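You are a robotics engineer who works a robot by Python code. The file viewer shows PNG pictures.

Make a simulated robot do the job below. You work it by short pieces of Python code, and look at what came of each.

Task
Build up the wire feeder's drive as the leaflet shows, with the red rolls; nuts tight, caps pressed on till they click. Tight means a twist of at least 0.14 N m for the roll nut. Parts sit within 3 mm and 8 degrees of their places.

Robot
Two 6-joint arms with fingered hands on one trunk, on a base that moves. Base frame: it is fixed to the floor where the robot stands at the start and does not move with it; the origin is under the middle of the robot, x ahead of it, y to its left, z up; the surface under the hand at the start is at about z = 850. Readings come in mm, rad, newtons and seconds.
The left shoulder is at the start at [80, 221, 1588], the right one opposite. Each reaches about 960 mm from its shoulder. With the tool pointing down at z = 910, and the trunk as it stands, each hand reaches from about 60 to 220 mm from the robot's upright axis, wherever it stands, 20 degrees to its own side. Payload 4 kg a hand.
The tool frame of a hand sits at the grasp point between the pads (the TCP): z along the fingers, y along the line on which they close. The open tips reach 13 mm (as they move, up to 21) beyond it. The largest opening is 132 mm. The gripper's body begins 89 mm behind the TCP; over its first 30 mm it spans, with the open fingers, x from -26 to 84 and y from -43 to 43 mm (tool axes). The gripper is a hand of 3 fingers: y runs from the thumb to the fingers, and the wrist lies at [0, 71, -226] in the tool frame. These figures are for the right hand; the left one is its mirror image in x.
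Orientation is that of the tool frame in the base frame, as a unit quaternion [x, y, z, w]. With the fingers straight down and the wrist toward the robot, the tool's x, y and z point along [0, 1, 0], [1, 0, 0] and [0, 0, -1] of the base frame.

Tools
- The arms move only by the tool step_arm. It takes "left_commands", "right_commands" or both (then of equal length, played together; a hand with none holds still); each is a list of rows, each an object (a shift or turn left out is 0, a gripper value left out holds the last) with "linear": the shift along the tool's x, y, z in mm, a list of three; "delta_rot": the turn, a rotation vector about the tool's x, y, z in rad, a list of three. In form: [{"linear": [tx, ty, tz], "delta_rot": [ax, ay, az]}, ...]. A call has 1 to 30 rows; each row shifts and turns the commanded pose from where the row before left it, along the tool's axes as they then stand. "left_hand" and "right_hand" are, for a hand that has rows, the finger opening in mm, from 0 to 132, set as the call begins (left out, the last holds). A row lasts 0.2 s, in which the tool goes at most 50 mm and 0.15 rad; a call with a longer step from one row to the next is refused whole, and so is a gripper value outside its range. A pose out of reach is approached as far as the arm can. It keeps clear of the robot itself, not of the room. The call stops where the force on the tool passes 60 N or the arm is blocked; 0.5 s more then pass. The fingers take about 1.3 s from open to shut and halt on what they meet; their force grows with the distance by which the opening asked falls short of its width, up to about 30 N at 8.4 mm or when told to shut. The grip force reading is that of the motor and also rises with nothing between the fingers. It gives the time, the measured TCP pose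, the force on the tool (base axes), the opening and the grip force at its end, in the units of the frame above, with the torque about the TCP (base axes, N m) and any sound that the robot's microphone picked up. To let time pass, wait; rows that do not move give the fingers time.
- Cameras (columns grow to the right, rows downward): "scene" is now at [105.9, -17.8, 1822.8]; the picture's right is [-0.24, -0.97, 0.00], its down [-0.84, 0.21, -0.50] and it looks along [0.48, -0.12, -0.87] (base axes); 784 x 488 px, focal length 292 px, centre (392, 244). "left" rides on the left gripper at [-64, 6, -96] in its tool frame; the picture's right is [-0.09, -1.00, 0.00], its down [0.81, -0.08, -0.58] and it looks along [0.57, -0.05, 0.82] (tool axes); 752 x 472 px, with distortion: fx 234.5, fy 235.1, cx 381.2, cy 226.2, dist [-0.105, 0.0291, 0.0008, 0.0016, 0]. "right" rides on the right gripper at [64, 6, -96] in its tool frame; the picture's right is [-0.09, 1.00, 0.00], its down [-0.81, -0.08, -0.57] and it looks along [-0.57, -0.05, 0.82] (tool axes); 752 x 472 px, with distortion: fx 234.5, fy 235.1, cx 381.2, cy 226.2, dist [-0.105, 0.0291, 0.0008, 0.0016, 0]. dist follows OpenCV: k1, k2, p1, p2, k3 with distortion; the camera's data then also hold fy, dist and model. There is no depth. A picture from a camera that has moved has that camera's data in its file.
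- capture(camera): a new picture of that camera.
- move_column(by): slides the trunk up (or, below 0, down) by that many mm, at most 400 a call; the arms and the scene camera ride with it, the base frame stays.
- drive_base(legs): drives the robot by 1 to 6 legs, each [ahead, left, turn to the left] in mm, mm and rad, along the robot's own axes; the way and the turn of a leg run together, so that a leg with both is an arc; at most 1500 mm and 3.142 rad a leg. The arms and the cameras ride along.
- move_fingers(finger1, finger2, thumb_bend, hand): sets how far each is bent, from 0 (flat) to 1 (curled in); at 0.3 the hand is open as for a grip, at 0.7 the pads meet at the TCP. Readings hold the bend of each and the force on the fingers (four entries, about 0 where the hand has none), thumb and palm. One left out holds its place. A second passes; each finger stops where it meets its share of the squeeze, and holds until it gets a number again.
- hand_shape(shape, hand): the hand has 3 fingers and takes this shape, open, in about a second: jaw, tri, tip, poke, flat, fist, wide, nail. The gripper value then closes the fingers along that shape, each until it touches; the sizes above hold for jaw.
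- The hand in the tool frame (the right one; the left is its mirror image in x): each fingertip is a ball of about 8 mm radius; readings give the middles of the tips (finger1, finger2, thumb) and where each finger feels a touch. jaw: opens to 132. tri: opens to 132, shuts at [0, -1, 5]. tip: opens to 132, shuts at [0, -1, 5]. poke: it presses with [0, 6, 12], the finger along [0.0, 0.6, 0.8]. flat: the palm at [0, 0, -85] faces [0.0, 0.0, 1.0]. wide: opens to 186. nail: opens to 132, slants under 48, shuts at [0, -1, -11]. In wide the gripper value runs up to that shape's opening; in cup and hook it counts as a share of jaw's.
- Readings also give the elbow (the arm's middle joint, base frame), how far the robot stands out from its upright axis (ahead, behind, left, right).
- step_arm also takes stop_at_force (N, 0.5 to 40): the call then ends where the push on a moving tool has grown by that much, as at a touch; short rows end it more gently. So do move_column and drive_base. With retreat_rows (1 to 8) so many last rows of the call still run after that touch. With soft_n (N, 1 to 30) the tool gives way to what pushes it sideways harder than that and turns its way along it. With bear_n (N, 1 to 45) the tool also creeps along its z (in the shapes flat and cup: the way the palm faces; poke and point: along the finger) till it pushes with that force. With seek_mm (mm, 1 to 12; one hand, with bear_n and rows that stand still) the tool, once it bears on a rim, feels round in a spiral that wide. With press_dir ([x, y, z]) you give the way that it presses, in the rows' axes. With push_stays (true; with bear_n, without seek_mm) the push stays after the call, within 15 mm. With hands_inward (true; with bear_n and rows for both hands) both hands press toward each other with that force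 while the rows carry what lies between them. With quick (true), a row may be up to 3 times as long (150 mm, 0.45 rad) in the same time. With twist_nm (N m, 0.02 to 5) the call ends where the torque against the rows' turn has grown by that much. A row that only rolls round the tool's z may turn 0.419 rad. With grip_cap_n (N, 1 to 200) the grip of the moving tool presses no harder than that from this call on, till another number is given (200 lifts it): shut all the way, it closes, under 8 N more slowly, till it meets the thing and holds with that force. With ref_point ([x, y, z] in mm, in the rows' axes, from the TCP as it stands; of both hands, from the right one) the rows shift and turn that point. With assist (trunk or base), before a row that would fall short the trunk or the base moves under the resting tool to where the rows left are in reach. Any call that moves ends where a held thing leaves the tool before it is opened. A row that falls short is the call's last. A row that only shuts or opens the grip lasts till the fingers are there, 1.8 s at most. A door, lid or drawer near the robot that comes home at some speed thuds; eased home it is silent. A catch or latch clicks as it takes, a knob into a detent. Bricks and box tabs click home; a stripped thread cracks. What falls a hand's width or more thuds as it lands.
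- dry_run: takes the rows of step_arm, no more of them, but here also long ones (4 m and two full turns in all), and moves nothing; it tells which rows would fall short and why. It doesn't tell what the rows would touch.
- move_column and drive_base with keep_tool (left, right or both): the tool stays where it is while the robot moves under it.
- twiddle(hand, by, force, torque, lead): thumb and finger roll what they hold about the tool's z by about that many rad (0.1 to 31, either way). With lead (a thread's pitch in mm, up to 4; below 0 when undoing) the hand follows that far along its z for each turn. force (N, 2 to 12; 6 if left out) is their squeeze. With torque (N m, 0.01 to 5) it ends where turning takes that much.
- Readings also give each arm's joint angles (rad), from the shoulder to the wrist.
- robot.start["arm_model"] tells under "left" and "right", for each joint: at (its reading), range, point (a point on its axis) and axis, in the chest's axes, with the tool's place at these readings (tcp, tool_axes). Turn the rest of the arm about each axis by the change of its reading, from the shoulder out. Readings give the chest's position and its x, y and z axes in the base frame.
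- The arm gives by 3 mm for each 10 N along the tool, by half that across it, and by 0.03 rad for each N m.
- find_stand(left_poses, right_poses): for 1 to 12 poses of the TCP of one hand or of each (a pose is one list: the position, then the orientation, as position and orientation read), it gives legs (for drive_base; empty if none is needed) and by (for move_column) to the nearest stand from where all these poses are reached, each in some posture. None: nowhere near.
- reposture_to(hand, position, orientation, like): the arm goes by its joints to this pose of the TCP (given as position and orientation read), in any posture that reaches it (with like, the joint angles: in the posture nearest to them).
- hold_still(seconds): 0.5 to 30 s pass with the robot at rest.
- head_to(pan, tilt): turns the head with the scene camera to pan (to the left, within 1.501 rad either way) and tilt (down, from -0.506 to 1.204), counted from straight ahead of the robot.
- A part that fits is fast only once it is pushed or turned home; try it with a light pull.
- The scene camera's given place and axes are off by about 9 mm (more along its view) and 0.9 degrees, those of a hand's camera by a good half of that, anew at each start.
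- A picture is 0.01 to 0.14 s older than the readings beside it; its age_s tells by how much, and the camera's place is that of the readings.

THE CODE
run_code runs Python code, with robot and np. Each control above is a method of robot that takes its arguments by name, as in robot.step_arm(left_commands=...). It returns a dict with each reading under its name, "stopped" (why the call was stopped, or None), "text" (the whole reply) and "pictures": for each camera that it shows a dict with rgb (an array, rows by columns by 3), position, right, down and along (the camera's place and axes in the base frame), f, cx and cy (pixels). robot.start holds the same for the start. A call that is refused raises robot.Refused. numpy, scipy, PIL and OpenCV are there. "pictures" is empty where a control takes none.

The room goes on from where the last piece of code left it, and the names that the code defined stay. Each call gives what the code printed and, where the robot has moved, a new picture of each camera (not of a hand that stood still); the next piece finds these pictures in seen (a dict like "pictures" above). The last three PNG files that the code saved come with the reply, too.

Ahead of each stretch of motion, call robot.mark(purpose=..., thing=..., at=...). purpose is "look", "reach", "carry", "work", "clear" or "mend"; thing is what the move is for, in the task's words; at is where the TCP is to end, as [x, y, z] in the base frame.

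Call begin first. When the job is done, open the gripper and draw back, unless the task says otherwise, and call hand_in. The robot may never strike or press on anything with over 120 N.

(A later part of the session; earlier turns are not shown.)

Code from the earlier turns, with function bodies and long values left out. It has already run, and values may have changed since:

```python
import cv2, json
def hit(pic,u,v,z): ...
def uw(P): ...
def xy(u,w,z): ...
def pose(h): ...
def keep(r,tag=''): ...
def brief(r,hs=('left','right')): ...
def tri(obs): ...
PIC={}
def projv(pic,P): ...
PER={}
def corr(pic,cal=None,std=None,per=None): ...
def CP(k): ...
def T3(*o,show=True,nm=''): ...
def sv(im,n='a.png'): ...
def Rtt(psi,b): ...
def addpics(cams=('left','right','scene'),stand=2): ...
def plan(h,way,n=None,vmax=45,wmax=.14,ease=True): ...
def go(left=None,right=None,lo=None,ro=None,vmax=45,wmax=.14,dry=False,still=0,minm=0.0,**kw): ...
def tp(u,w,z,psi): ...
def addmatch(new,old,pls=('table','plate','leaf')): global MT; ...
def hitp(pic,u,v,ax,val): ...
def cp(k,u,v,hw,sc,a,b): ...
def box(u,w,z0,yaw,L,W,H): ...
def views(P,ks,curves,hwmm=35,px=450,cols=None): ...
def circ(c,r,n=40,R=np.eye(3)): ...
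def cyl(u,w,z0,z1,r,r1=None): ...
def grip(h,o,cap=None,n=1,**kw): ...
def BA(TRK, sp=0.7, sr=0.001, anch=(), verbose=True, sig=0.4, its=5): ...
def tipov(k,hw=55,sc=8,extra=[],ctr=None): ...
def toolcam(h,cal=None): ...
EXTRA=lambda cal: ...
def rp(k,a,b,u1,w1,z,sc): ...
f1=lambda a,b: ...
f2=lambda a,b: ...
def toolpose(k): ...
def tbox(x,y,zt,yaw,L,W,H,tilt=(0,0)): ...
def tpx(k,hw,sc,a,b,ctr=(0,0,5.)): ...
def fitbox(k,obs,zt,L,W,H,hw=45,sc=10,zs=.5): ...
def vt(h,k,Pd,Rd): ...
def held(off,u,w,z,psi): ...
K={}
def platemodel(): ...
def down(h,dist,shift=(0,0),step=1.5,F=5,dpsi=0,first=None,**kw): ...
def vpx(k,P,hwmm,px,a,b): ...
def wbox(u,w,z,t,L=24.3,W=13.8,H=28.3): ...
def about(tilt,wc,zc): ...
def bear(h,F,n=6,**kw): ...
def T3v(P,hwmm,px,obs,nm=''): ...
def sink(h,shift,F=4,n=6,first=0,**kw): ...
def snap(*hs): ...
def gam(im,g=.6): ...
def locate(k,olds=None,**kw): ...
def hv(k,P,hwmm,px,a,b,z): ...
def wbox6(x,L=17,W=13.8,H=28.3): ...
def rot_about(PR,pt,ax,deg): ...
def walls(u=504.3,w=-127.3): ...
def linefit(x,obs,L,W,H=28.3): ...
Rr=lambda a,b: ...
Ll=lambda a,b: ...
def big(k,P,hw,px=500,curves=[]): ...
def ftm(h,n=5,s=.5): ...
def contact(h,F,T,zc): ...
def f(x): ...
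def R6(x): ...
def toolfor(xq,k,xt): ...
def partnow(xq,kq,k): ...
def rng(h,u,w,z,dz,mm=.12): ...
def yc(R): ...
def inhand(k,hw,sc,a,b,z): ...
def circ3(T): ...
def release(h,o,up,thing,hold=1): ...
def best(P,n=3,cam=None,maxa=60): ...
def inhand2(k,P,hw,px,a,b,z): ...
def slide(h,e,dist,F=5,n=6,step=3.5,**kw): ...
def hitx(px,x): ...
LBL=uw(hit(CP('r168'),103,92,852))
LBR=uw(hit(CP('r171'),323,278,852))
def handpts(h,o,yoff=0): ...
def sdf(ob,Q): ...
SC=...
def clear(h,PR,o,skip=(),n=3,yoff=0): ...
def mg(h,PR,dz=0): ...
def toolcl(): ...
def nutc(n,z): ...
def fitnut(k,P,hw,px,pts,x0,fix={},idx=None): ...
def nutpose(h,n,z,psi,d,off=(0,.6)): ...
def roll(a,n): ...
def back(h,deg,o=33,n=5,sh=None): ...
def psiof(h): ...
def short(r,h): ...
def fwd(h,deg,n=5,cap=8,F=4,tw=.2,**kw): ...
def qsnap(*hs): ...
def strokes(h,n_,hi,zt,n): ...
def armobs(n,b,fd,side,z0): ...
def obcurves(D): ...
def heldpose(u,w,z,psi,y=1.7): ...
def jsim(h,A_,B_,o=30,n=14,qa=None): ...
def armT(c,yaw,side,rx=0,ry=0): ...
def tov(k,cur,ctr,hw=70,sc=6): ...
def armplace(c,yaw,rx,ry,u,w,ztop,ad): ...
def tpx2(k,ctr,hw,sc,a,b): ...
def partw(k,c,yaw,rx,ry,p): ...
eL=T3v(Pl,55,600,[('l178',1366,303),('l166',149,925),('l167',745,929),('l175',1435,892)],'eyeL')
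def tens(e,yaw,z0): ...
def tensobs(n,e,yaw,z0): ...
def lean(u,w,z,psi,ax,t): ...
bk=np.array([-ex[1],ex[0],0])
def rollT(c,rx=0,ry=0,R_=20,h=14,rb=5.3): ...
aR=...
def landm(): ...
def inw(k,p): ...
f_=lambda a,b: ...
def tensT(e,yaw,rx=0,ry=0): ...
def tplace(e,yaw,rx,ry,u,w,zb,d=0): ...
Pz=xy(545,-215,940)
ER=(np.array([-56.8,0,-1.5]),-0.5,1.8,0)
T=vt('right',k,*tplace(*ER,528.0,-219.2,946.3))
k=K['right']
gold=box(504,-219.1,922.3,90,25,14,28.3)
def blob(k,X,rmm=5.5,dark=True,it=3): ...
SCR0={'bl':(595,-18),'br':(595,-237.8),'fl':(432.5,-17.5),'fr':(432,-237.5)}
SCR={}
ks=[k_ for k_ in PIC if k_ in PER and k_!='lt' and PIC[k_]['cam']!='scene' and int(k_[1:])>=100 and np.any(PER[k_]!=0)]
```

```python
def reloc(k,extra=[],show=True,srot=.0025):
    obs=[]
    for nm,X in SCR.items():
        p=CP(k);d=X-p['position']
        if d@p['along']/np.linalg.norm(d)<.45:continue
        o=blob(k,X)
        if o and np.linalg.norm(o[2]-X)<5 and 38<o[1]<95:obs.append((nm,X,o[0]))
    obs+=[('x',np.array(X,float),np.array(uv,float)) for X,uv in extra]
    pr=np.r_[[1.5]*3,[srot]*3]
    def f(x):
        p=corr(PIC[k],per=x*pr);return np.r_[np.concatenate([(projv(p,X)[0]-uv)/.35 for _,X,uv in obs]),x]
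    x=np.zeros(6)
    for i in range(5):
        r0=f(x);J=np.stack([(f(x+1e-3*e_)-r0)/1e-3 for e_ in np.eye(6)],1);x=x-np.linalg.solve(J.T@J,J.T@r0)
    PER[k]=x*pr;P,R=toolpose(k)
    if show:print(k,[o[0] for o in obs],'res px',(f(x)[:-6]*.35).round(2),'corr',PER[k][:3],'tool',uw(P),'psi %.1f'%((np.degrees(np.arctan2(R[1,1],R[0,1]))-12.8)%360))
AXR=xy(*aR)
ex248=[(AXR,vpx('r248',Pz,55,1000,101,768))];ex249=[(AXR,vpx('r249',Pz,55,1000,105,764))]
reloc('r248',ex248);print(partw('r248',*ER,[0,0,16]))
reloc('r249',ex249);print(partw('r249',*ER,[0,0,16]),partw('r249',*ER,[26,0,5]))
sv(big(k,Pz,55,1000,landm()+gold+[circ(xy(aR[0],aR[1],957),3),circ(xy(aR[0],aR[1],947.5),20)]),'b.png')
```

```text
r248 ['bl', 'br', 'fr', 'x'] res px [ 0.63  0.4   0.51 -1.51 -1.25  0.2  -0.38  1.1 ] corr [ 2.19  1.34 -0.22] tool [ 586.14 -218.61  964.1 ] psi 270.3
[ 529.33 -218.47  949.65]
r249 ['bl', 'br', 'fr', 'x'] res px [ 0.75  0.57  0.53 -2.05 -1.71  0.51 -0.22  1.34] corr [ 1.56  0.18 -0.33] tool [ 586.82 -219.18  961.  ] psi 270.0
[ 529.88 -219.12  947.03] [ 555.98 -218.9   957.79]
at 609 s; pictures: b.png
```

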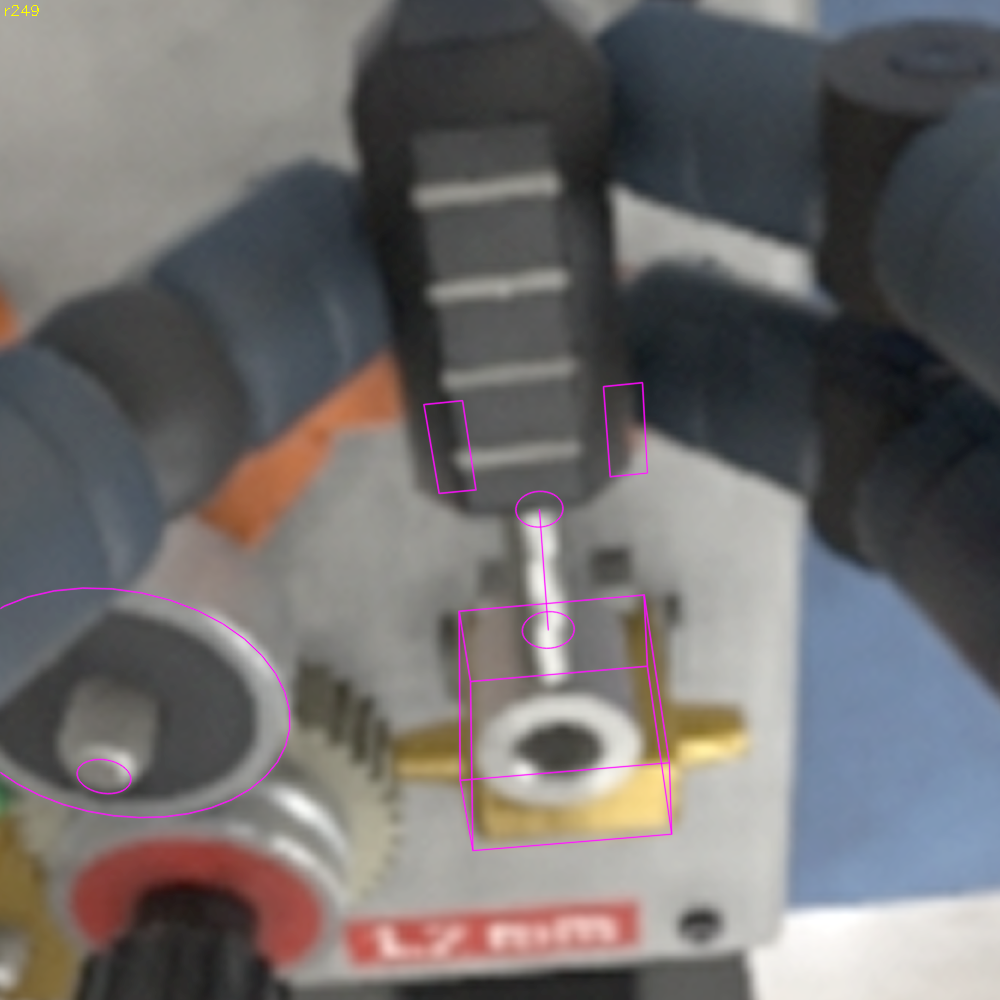

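```python
def reloc(k,extra=[],show=True,srot=.0025,skip=()):
    obs=[]
    for nm,X in SCR.items():
        p=CP(k);d=X-p['position']
        if nm in skip or d@p['along']/np.linalg.norm(d)<.45:continue
        o=blob(k,X)
        if o and np.linalg.norm(o[2]-X)<5 and 38<o[1]<95:obs.append((nm,X,o[0]))
    obs+=[('x',np.array(X,float),np.array(uv,float)) for X,uv in extra]
    pr=np.r_[[1.5]*3,[srot]*3]
    def f(x):
        p=corr(PIC[k],per=x*pr);return np.r_[np.concatenate([(projv(p,X)[0]-uv)/.35 for _,X,uv in obs]),x]
    x=np.zeros(6)
    for i in range(5):
        r0=f(x);J=np.stack([(f(x+1e-3*e_)-r0)/1e-3 for e_ in np.eye(6)],1);x=x-np.linalg.solve(J.T@J,J.T@r0)
    PER[k]=x*pr;P,R=toolpose(k)
    if show:print(k,[o[0] for o in obs],'res px',(f(x)[:-6]*.35).round(2),'corr',PER[k][:3],'tool',uw(P),'psi %.1f'%((np.degrees(np.arctan2(R[1,1],R[0,1]))-12.8)%360))
reloc('r248',ex248,skip=('br',));print(partw('r248',*ER,[0,0,16]))
reloc('r249',ex249,skip=('br',));print(partw('r249',*ER,[0,0,16]),partw('r249',*ER,[26,0,5]))
scr=[circ(X,4.3) for X in SCR.values()]
cur=landm()+gold+[circ(xy(aR[0],aR[1],957),3),circ(xy(aR[0],aR[1],947.5),20),circ(xy(483.5,-167.4,970),14)]+scr
sv(big(k,xy(530,-170,940),110,1400,cur),'b.png')
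sv(big('l245',xy(500,-200,940),70,900,cur),'a.png')
```

```text
r248 ['bl', 'fr', 'x'] res px [ 0.11 -0.2   0.07 -0.11 -0.18  0.25] corr [ 0.17  0.72 -0.53] tool [ 584.33 -218.31  963.63] psi 270.0
[ 527.56 -217.81  949.02]
r249 ['bl', 'fr', 'x'] res px [ 0.09 -0.13  0.01  0.02 -0.07  0.14] corr [-1.12 -0.81 -0.57] tool [ 584.4  -218.91  960.53] psi 269.5
[ 527.53 -218.35  946.32] [ 553.58 -218.37  957.19]
at 609 s; pictures: b.png, a.png
```

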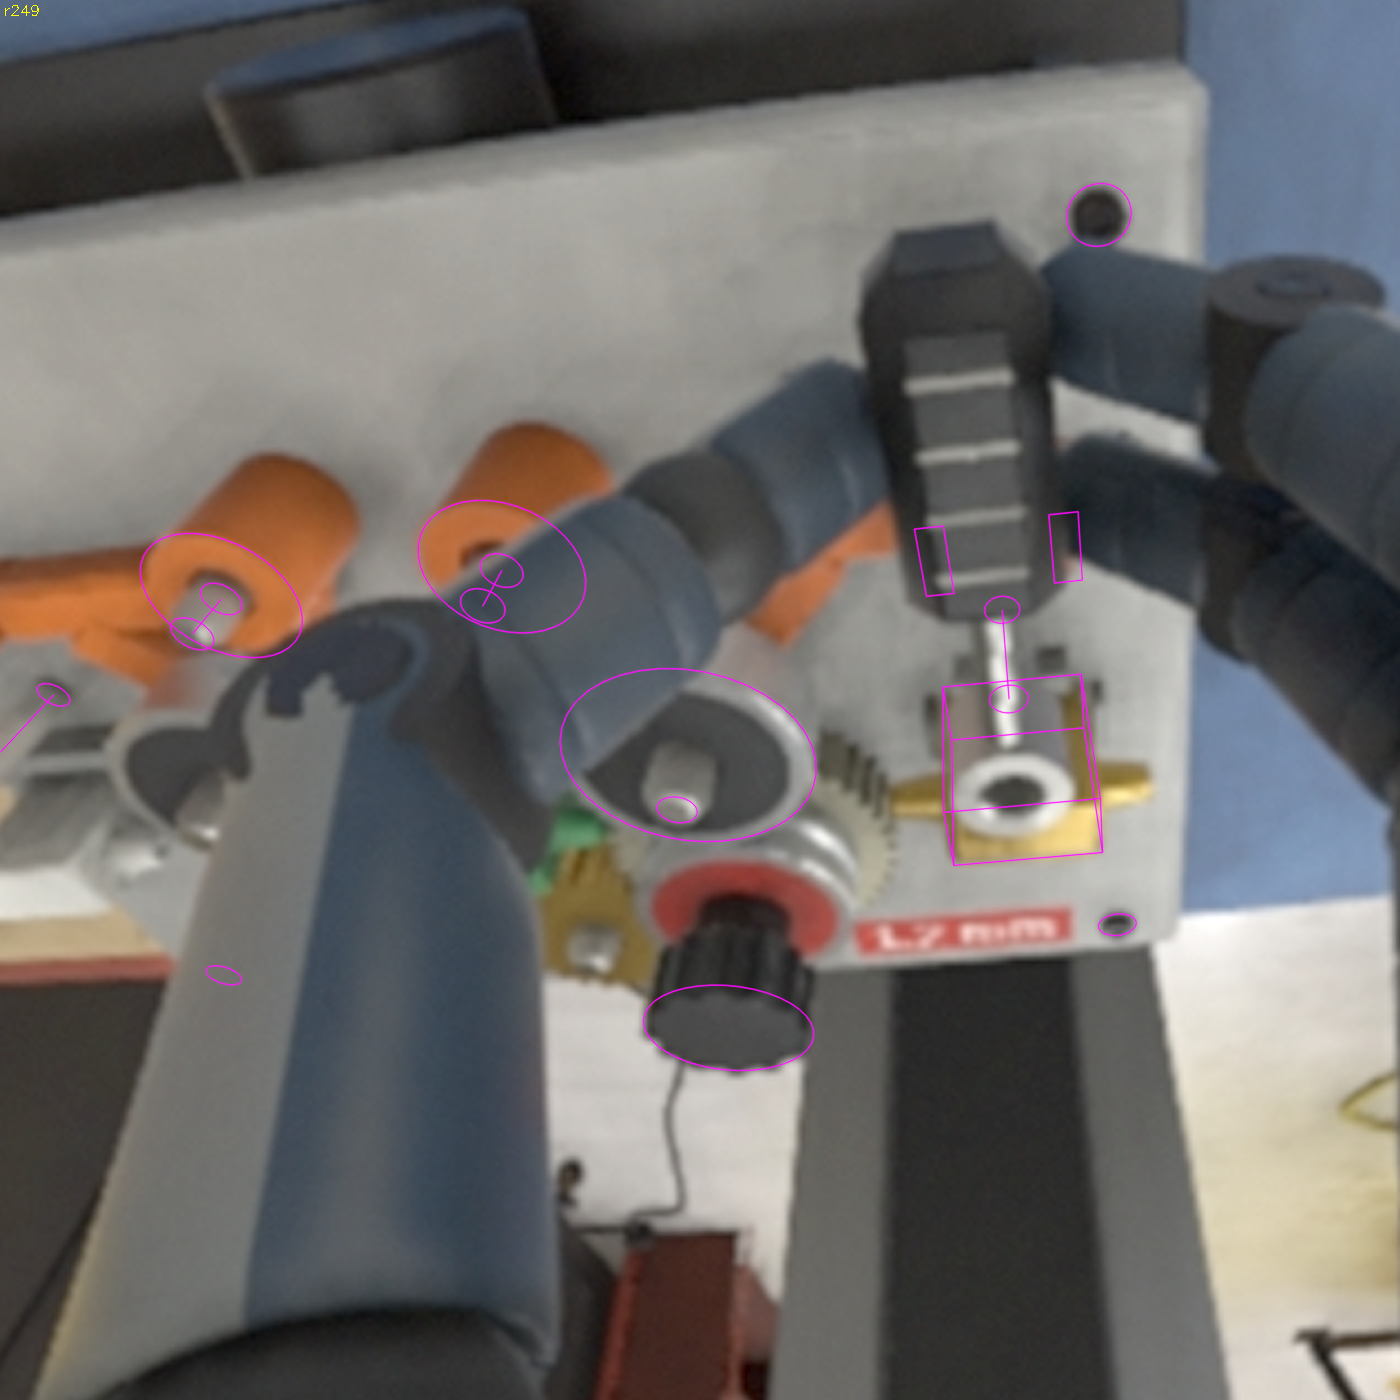

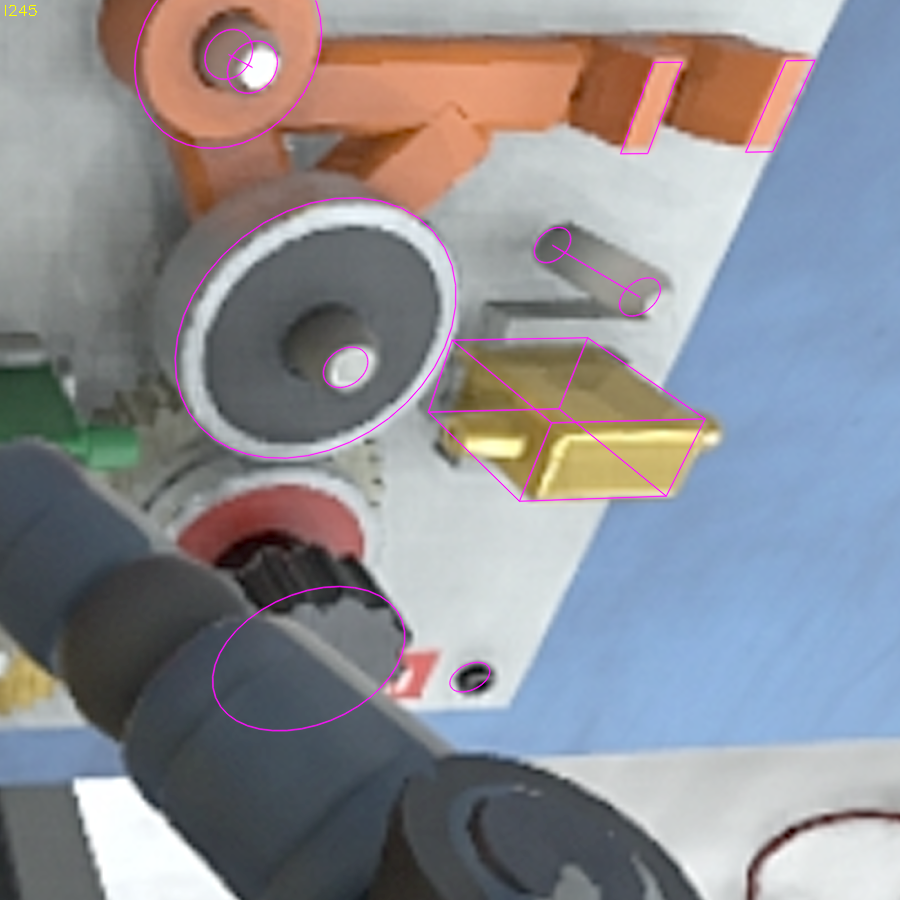

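```python
r=down('right',23.5,shift=(0.6,-0.8),step=1.5,F=2.5,first=0.7)
snap('right');k=K['right'];reloc(k,skip=('br',))
print(partw(k,*ER,[0,0,16]))
sv(tov(k,tensT(*ER),[-15,0,0],75,6),'a.png')
```

```text
stopped: stopped in row 11 (right hand): the force on the tool changed by as much as was asked; the commanded pose now lies on the row's line, as far along as the tool got | t 611.4 | chest [76.4, -157.8, 1478.8]
right [619.  -86.4 946.7] uw [ 584.48 -221.39  946.7 ] psi -77.7 tilt 1.5 F [-2.3, -0.1, 1.0] T [-0.01, 0.01, 0.01] open 15.5 grip 21.8
  > right joints allow a turn about the tool's z of: [1.047, -0.698]
  > stopped in row 11 (right hand): the force on the tool changed by as much as was asked; the commanded pose now lies on the row's line, as far along as the tool got
  sank 13.599999999999909 tips [[11.8, 13.6, 5.5], [-11.7, 14.5, 4.5], [-0.1, -16.0, 2.9]] ff [10.9, 11.8, 0.1, 0.0, 23.0, 0.0]
r250 few matches 6
r250 ['bl', 'fr'] res px [ 0.03 -0.05 -0.    0.08] corr [-0.29 -1.03 -0.64] tool [ 584.8  -221.01  948.47] psi 269.4
[ 527.93 -220.32  934.28]
at 611 s; pictures: scene, right, a.png
```

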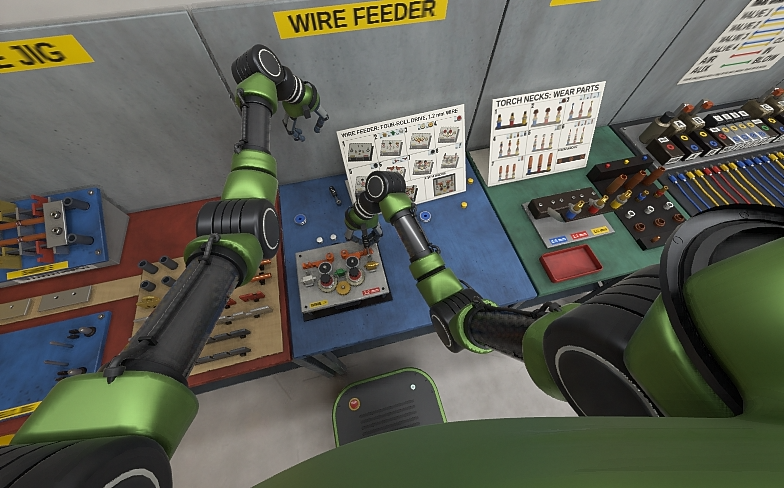

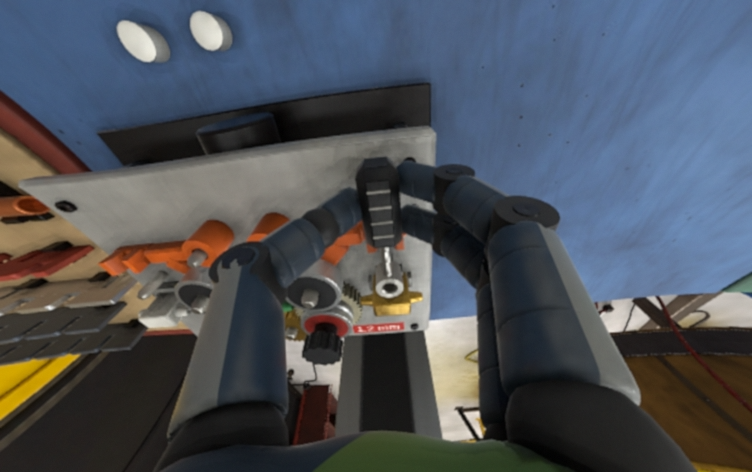

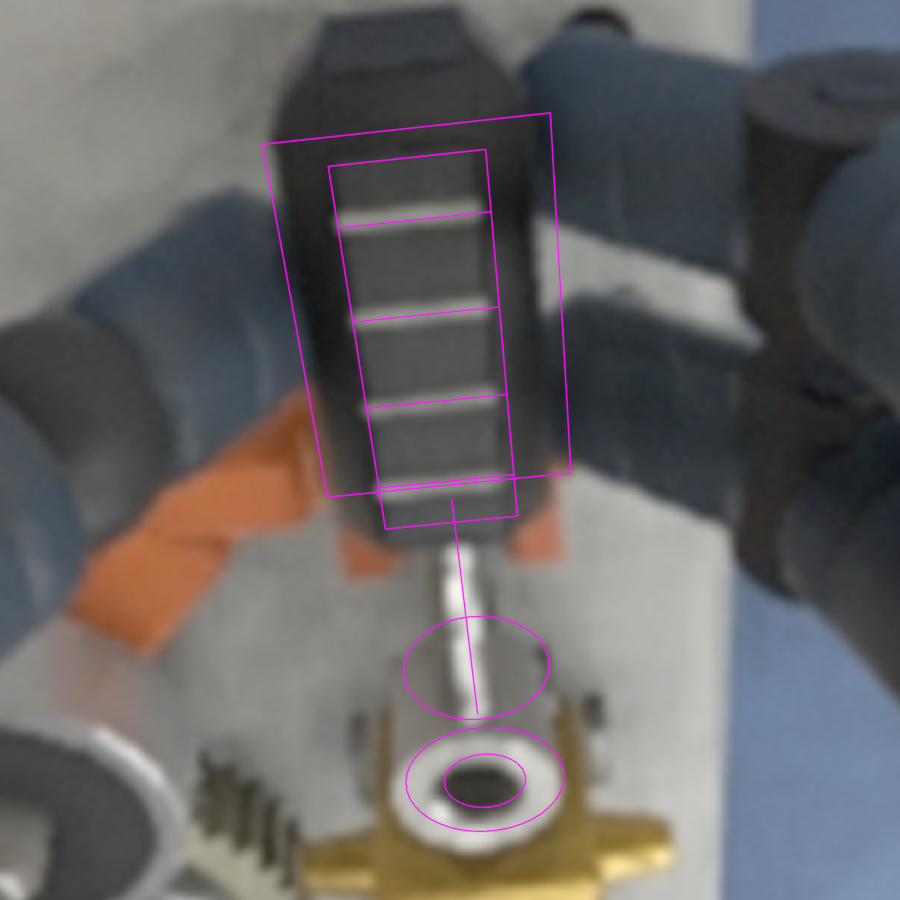

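```python
r=down('right',14,shift=(-1.0,1.1),step=1.5,F=4,first=0.5)
snap('right');k=K['right'];reloc(k,skip=('br',))
print(partw(k,*ER,[0,0,16]))
sv(tov(k,tensT(*ER),[-15,0,0],75,6),'a.png')
```

```text
stopped: None | t 613.7 | chest [76.5, -157.8, 1478.9]
right [618.6 -85.7 934.7] uw [ 584.24 -220.62  934.7 ] psi -77.7 tilt 1.5 F [0.3, -0.7, 1.5] T [0.01, -0.04, -0.01] open 14.8 grip 22.2
  > right joints allow a turn about the tool's z of: [1.047, -0.698]
  sank 12.0 tips [[12.2, 12.7, 5.0], [-11.7, 14.5, 4.5], [0.2, -17.5, 4.1]] ff [10.9, 9.9, 0.0, 0.1, 20.6, 0.0]
r251 n 41 med 0.15 corr [ 0.87 -0.82  0.06] sd [0.22 0.24 0.8 ] | tool [ 584.4  -220.35  935.65] psi 269.5 z-axis [-0.2  -1.51]
r251 ['fr'] res px [ 0.07 -0.01] corr [ 0.35 -1.33  0.06] tool [ 583.76 -220.75  935.66] psi 269.5
[ 526.91 -220.11  921.36]
at 614 s; pictures: scene, right, a.png
```

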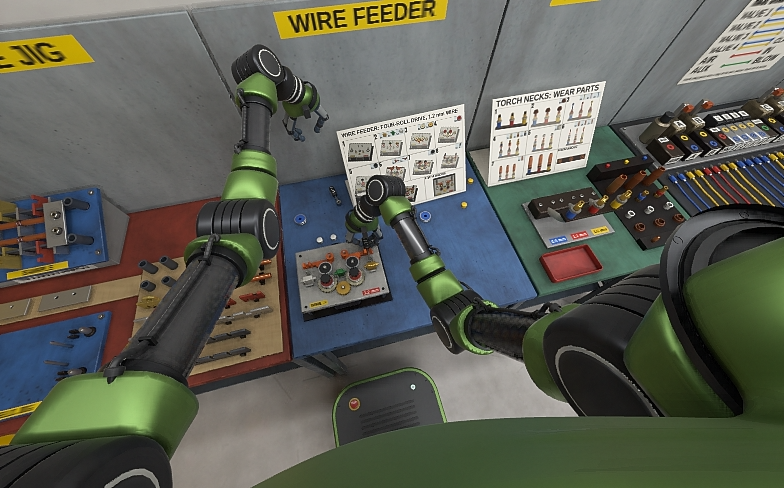

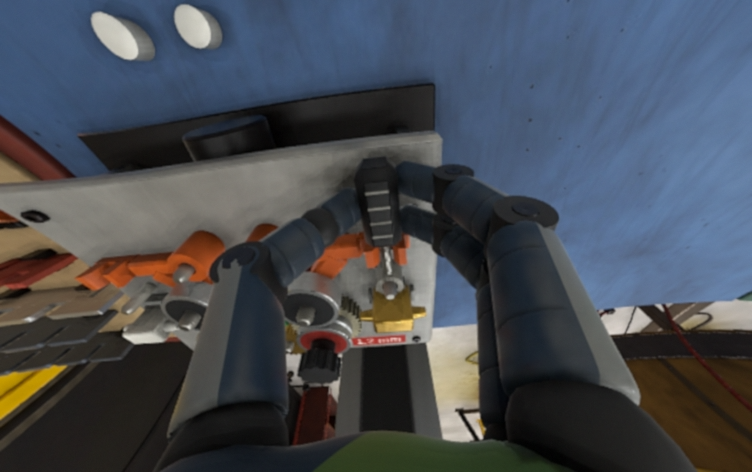

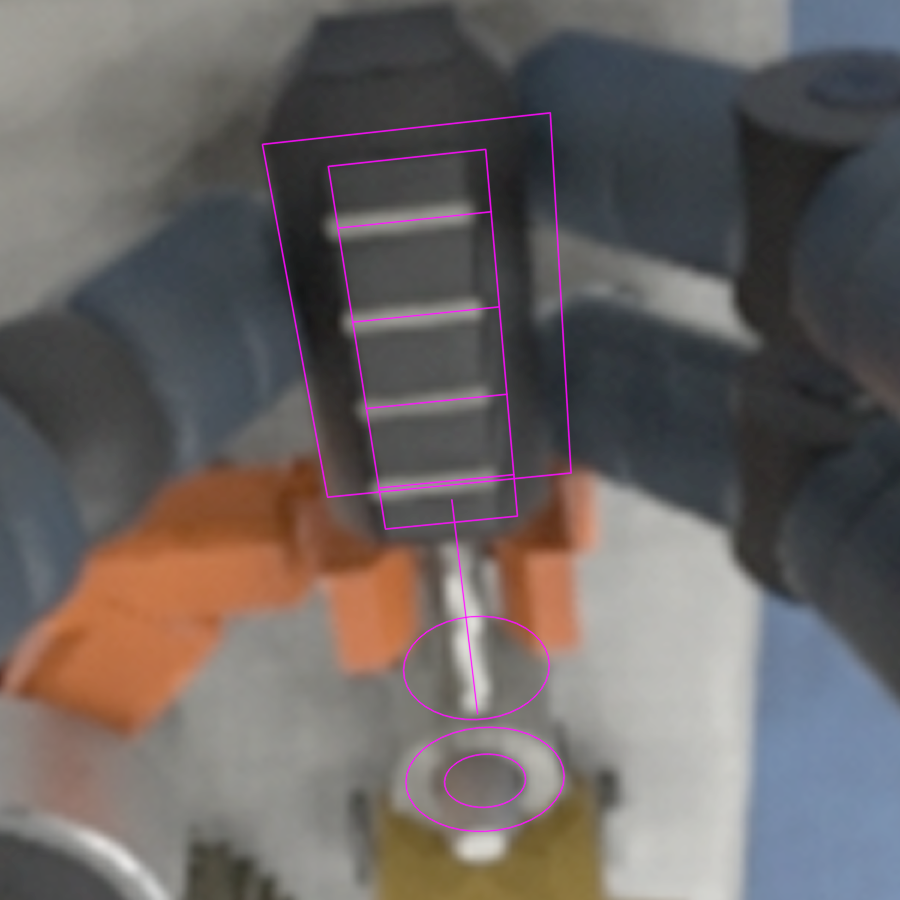

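```python
r=release('right',27,50,'right tensioner',hold=2)
qsnap('right');k=K['right'];reloc(k,skip=('br',))
SC.update(tensobs('tR',(528.1,-219.2),0,922.3))
sv(big(k,xy(560,-200,935),75,1000,landm()+tens((528.1,-219.2),0,922.3)),'b.png')
N0=T3(('r164',450/2,236/2),('r165',186/2,334/2),nm='N corner')
print([uw(hit(CP(k_),a,b,852)) for k_,a,b in(('r164',225,118),('r165',93,167))])
s_=cv2.resize(seen['scene']['rgb'],None,fx=2,fy=2,interpolation=cv2.INTER_CUBIC) if 'scene' in seen else None
print(N0)
```

```text
stopped: None | t 616.2 | chest [76.7, -157.7, 1478.8]
right [619.4 -84.7 985.9] uw [ 585.24 -219.82  985.9 ] psi -77.6 tilt 1.5 F [0.2, -0.1, 0.0] T [-0.02, 0.02, 0.01] open 27.3 grip 0.0
  > right joints allow a turn about the tool's z of: [1.047, -0.524]
r252 ['bl', 'fr'] res px [-0.03  0.02  0.01 -0.05] corr [0.64 0.51 0.1 ] tool [ 584.47 -220.64  984.66] psi 269.4
N corner [ 758.61 -724.    851.31] [0.48, 0.48]
[array([ 757.95, -724.09,  852.  ]), array([ 758.12, -723.  ,  852.  ])]
[ 900.16 -537.94  851.31]
at 616 s; pictures: scene, right, b.png
```

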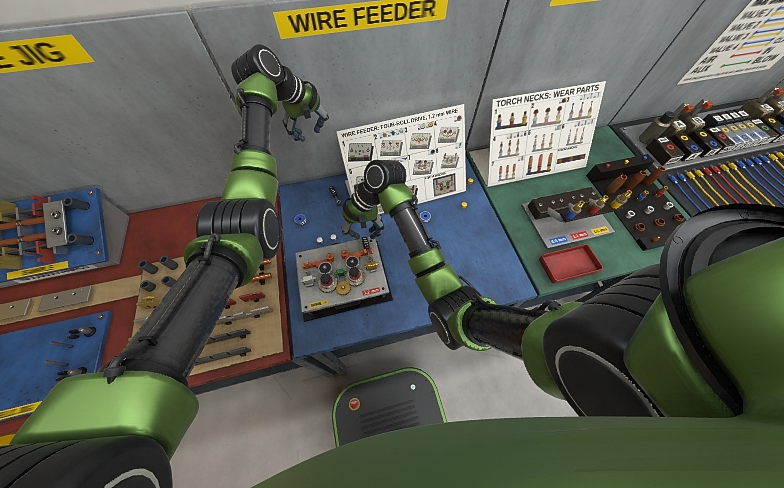

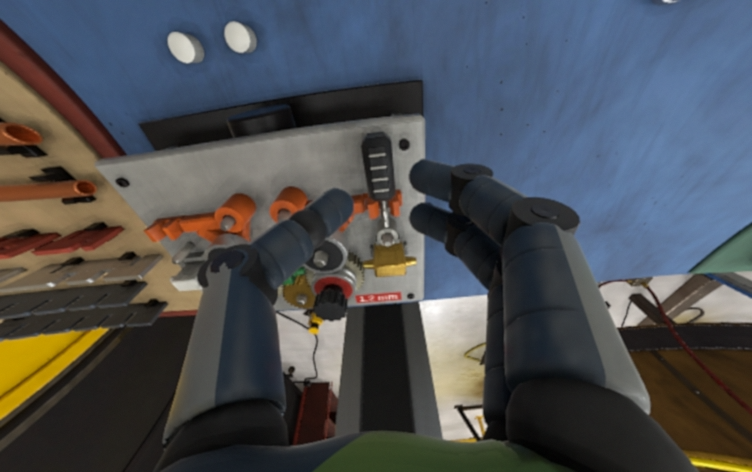

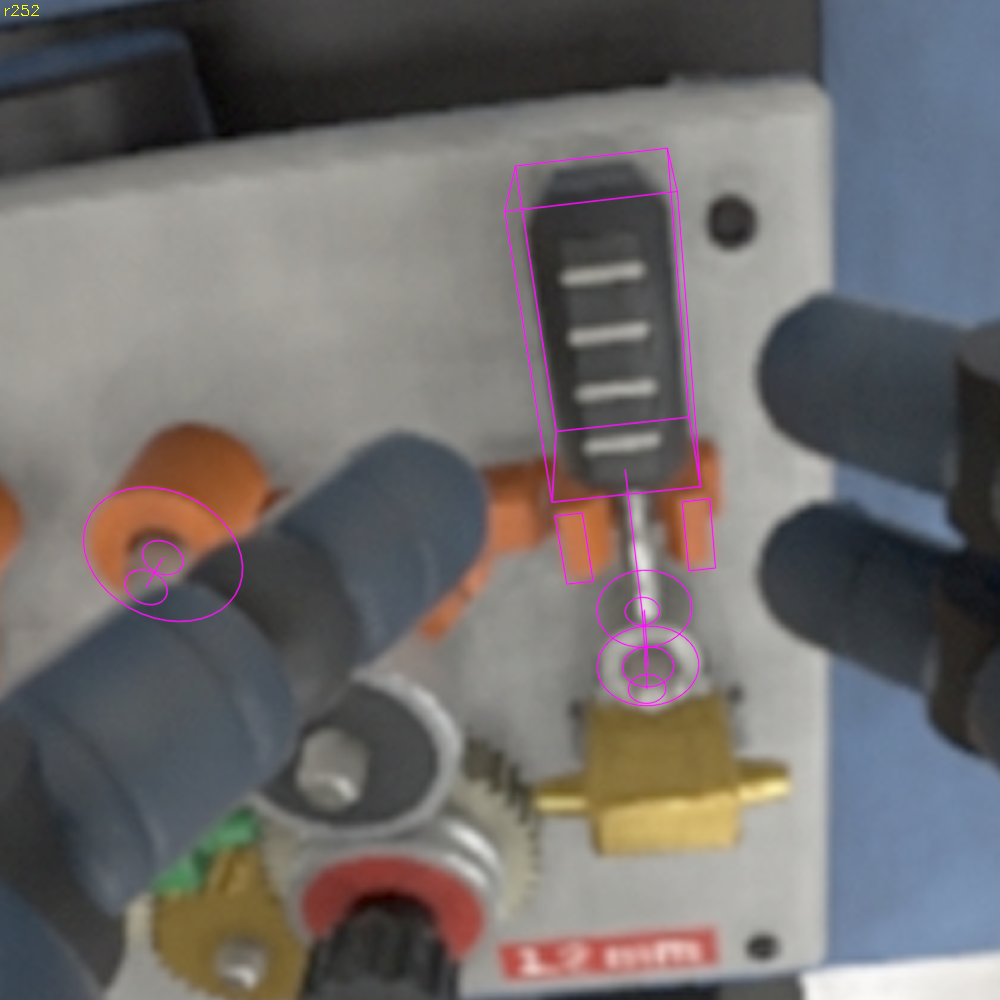

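```python
snap('left');kl=K['left'];P,R=pose('right')
def tb(x0,x1,y0,y1,z0,z1,P,R):
    c=[]
    for z in(z0,z1):c.append(np.array([[x0,y0,z],[x1,y0,z],[x1,y1,z],[x0,y1,z],[x0,y0,z]])@R.T+P)
    return c
cur=tb(44,84,-21,21,-89,-119,P,R)+[circ(P+R@np.array([64,6,-96.]),2)]
sv(big(kl,P+R@np.array([40,0,-100.]),110,900,cur),'a.png')
Py=xy(791,-666,858)
yB=T3v(xy(791,-662,858),110,600,[('r165',281,905),('r164',881,900),('r109',1493,918),('r111',1492,317)],'yelB top')
PyA=xy(693,-598,858);print(best(PyA,6))
sv(np.hstack([big(k_,PyA,25,450,cyl(693,-598,851.5,864.5,10)) for k_ in('r174','r165','r167','r171')]),'b.png')
print([uw(hit(CP('r165'),a,b,852)) for a,b in((93,167),(100,289))],[uw(hit(CP('r164'),a,b,852)) for a,b in((225,118),(201,210))])
```

```text
l253 n 70 med 0.31 corr [-0.08  0.11  1.65] sd [0.49 0.44 0.5 ] | tool [ 852.02 -127.95 1152.85] psi 102.3 z-axis [14.53  3.11]
yelB top [ 793.82 -666.62  862.11] [0.48, 1.14, 0.85, 0.44]
[(158, 'r111', 292, 232), (159, 'r166', 234, 238), (159, 'r167', 234, 238), (174, 'r174', 390, 299), (174, 'r175', 390, 300), (193, 'r109', 310, 194)]
[array([ 758.12, -723.  ,  852.  ]), array([ 947.63, -723.18,  852.  ])] [array([ 757.95, -724.09,  852.  ]), array([ 949.97, -717.89,  852.  ])]
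at 616 s; pictures: a.png, b.png
```

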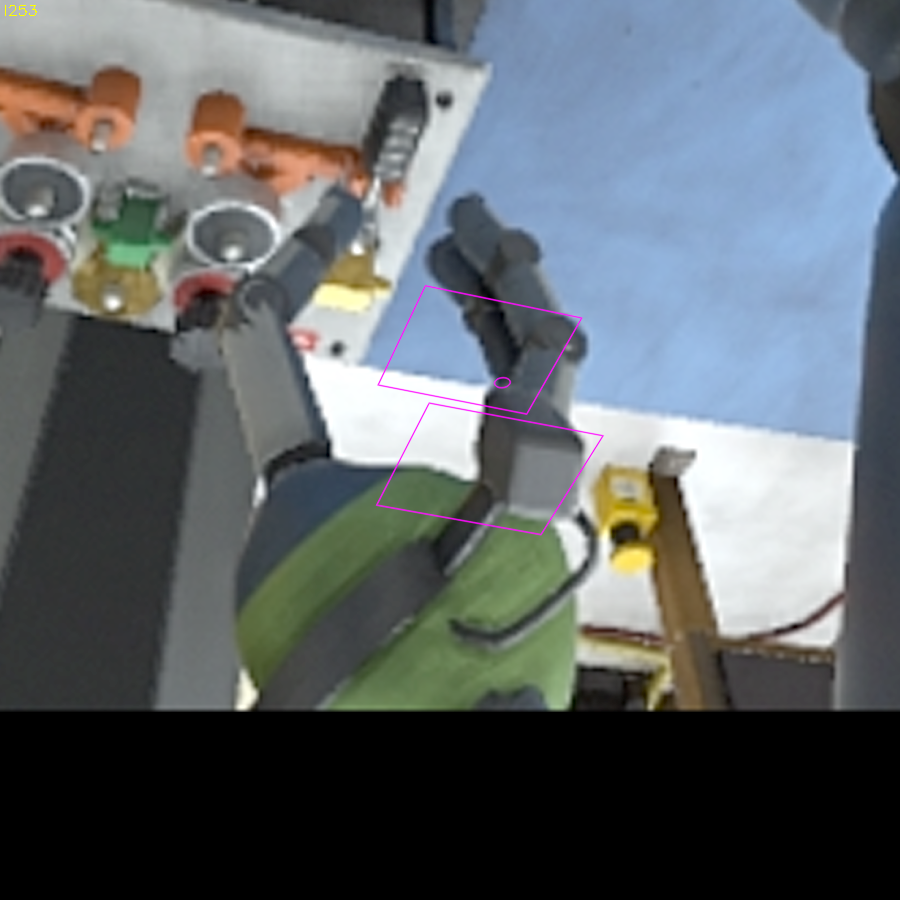

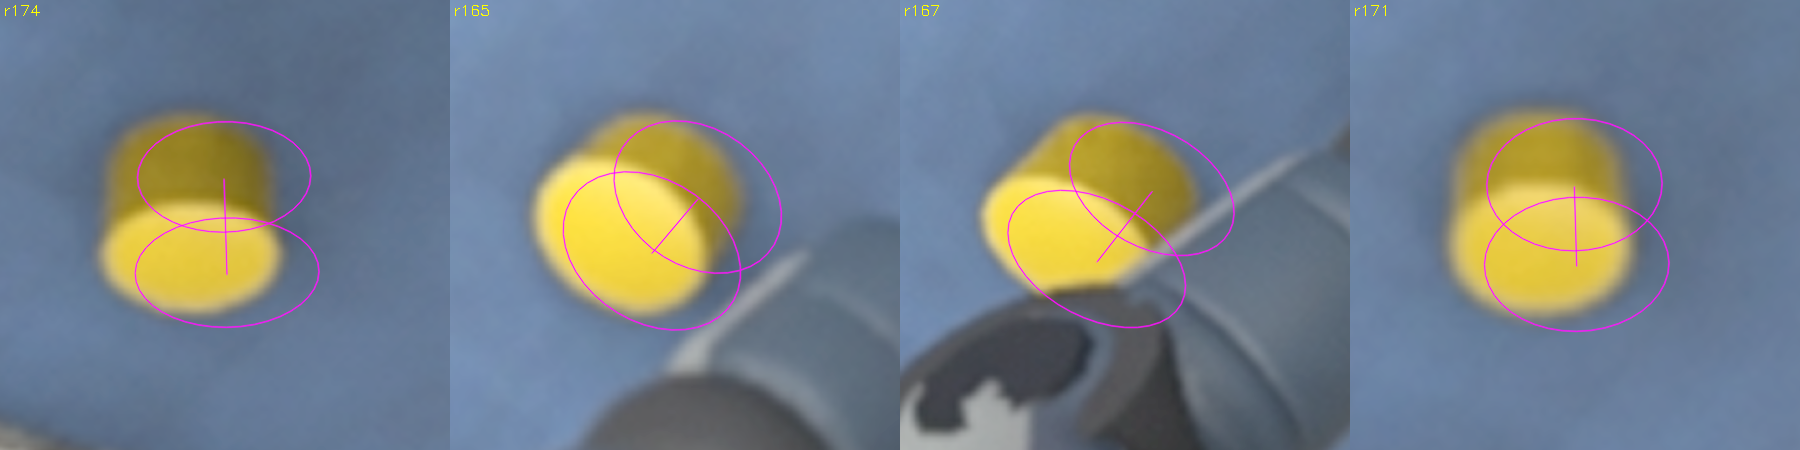

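```python
_sdf0=sdf if '_sdf0' not in globals() else _sdf0
def sdf(ob,Q):
    if ob[0]!='k':return _sdf0(ob,Q)
    _,A,B,Hh=ob;A=np.array(A,float);B=np.array(B,float);L=np.linalg.norm(B-A);ex=(B-A)/L;bk=np.array([-ex[1],ex[0],0]);ey=bk*np.sin(np.radians(29))+np.array([0,0,np.cos(np.radians(29))]);n=np.cross(ex,ey)
    D=Q-A;q=np.c_[np.abs(D@ex-L/2)-L/2-2,np.abs(D@ey-Hh/2)-Hh/2,np.abs(D@n)-3]
    return np.linalg.norm(np.maximum(q,0),axis=1)+np.minimum(q.max(1),0)
SC['card']=('k',LBL,LBR,320);SC['cardN']=('k',(758.5,-724,852),(760,-1100,852),320)
_hp0=handpts if '_hp0' not in globals() else _hp0
def handpts(h,o,yoff=0):
    S=_hp0('right',o,yoff);S=S[~((S[:,0]>30)&(S[:,2]<-90))]
    E=[[x,y,z,8] for x in(38,50,62,76) for y in(2,12) for z in(-98,-114)]+[[70,30,-120,5],[55,35,-135,5]]
    S=np.vstack([S,E])
    if h=='left':S[:,0]*=-1
    return S
SC['yelB']=('c',793.8,-666.6,851.5,863.5,10);SC['yelA']=('c',692.5,-602,851.5,863.5,10)
for psi in(174,178,184):
    print(psi,mg('right',tp(793,-670,905,psi),-240),[clear('right',tp(793,-670 if z>870 else -666.6,z,psi),28,n=2,skip=('yelB','leaflet')) for z in(1000,950,905,865)])
print([clear('left',(pose('left')[0]-[0,0,d],pose('left')[1]),32,n=2) for d in(60,120,180,240)])
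T=lean(869,-150.5,868,102.3,12.3,15);print(clear('left',T,28,n=4,skip=('tLh','tLr')))
WR=tp(792,-671,1150,178)
go(right=[tp(600,-260,1020,266),tp(700,-560,1110,205),WR],dry=True)
```

```text
174 0.18 [[(38.1, 'cardN'), (39.3, 'card')], [(31.1, 'card'), (31.1, 'cardN')], [(14.2, 'cardN'), (17.3, 'card')], [(10.3, 'card'), (12.9, 'cardN')]]
178 0.25 [[(36.8, 'card'), (41.2, 'cardN')], [(30.5, 'cardN'), (31.3, 'card')], [(14.9, 'cardN'), (18.8, 'card')], [(12.3, 'card'), (15.0, 'cardN')]]
184 0.37 [[(32.2, 'card'), (46.0, 'cardN')], [(26.5, 'card'), (30.4, 'cardN')], [(17.0, 'card'), (17.0, 'cardN')], [(9.1, 'card'), (9.8, 'cardN')]]
[[(25.0, 'card'), (28.6, 'leaflet')], [(13.9, 'card'), (15.9, 'leaflet')], [(15.9, 'leaflet'), (22.2, 'card')], [(15.9, 'leaflet'), (25.6, 'tLh')]]
[(-6.5, 'leaflet'), (19.2, 'card'), (33.5, 'wall'), (34.5, 'tLe')]
right n 14 margins [0.27 0.23 0.24 0.25 0.27 0.3  0.32 0.36 0.4  0.45 0.42 0.34 0.28 0.25] q7 2.75
every row is in reach
right fingertips at the last pose, as now bent (base frame): [[900.0, -496.0, 1145.0], [896.0, -473.0, 1145.0], [942.0, -476.0, 1146.0]]
at 616 s; pictures: scene
```

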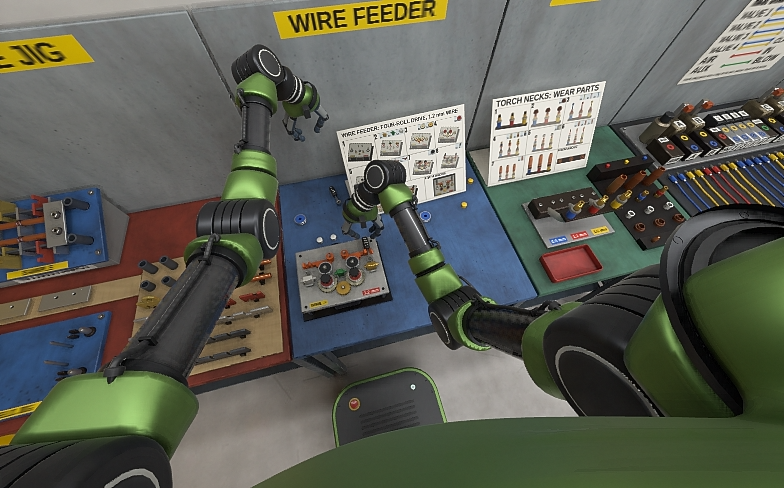

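```python
robot.mark(purpose='reach',thing='far yellow cap and left tensioner',at=xy(793.8,-666.6,865).tolist())
r=go(right=[tp(600,-260,1020,266),tp(700,-560,1110,205),WR])
snap('right')
r=keep(robot.move_column(by=-235));brief(r)
snap('left','right');kl,kr=K['left'],K['right']
Pl2=xy(850,-155,865)
sv(big(kl,Pl2,60,900,tens(eL,12.3,851.5)),'a.png')
sv(big(kr,Py,60,900,cyl(793.8,-666.6,851.5,863.5,9.7)+[[xy(*LBR),xy(*(LBR+bk*170))],[xy(*LBR),xy(*(LBR+bk*70+[0,0,126]))]]),'b.png')
```

```text
stopped: None | t 620.2 | chest [78.4, -158.7, 1478.0]
right [ 919.1 -480.5 1149.2] uw [ 789.81 -672.18 1149.2 ] psi -169.3 tilt 0.3 F [0.8, 0.6, 0.3] T [-0.04, 0.0, -0.01] open 27.3 grip 0.0
  > right joints allow a turn about the tool's z of: [0.175, -0.873]
r254 n 116 med 0.1 corr [-1.58 -0.06 -0.06] sd [0.39 0.38 0.35] | tool [ 788.59 -671.73 1149.46] psi 178.0 z-axis [ 0.02 -0.16]
stopped: None | t 623.7 | chest [77.8, -158.9, 1243.1]
left [860.2  63.5 916. ] uw [ 852.89 -128.65  916.  ] psi 115.0 tilt 15.1 F [-0.2, 0.1, 0.1] T [0.03, -0.01, 0.01] open 30.6 grip 0.1
right [ 918.1 -481.1  915.8] uw [ 788.7  -672.55  915.8 ] psi -169.3 tilt 0.3 F [1.0, 0.2, -0.3] T [0.01, 0.02, -0.02] open 27.3 grip 0.1
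l255 n 54 med 0.12 corr [-0.19  1.38 -0.13] sd [0.33 0.27 0.32] | tool [ 851.76 -129.05  917.85] psi 102.1 z-axis [14.69  3.13]
r255 few matches 0
at 624 s; pictures: scene, right, left, a.png, b.png
```

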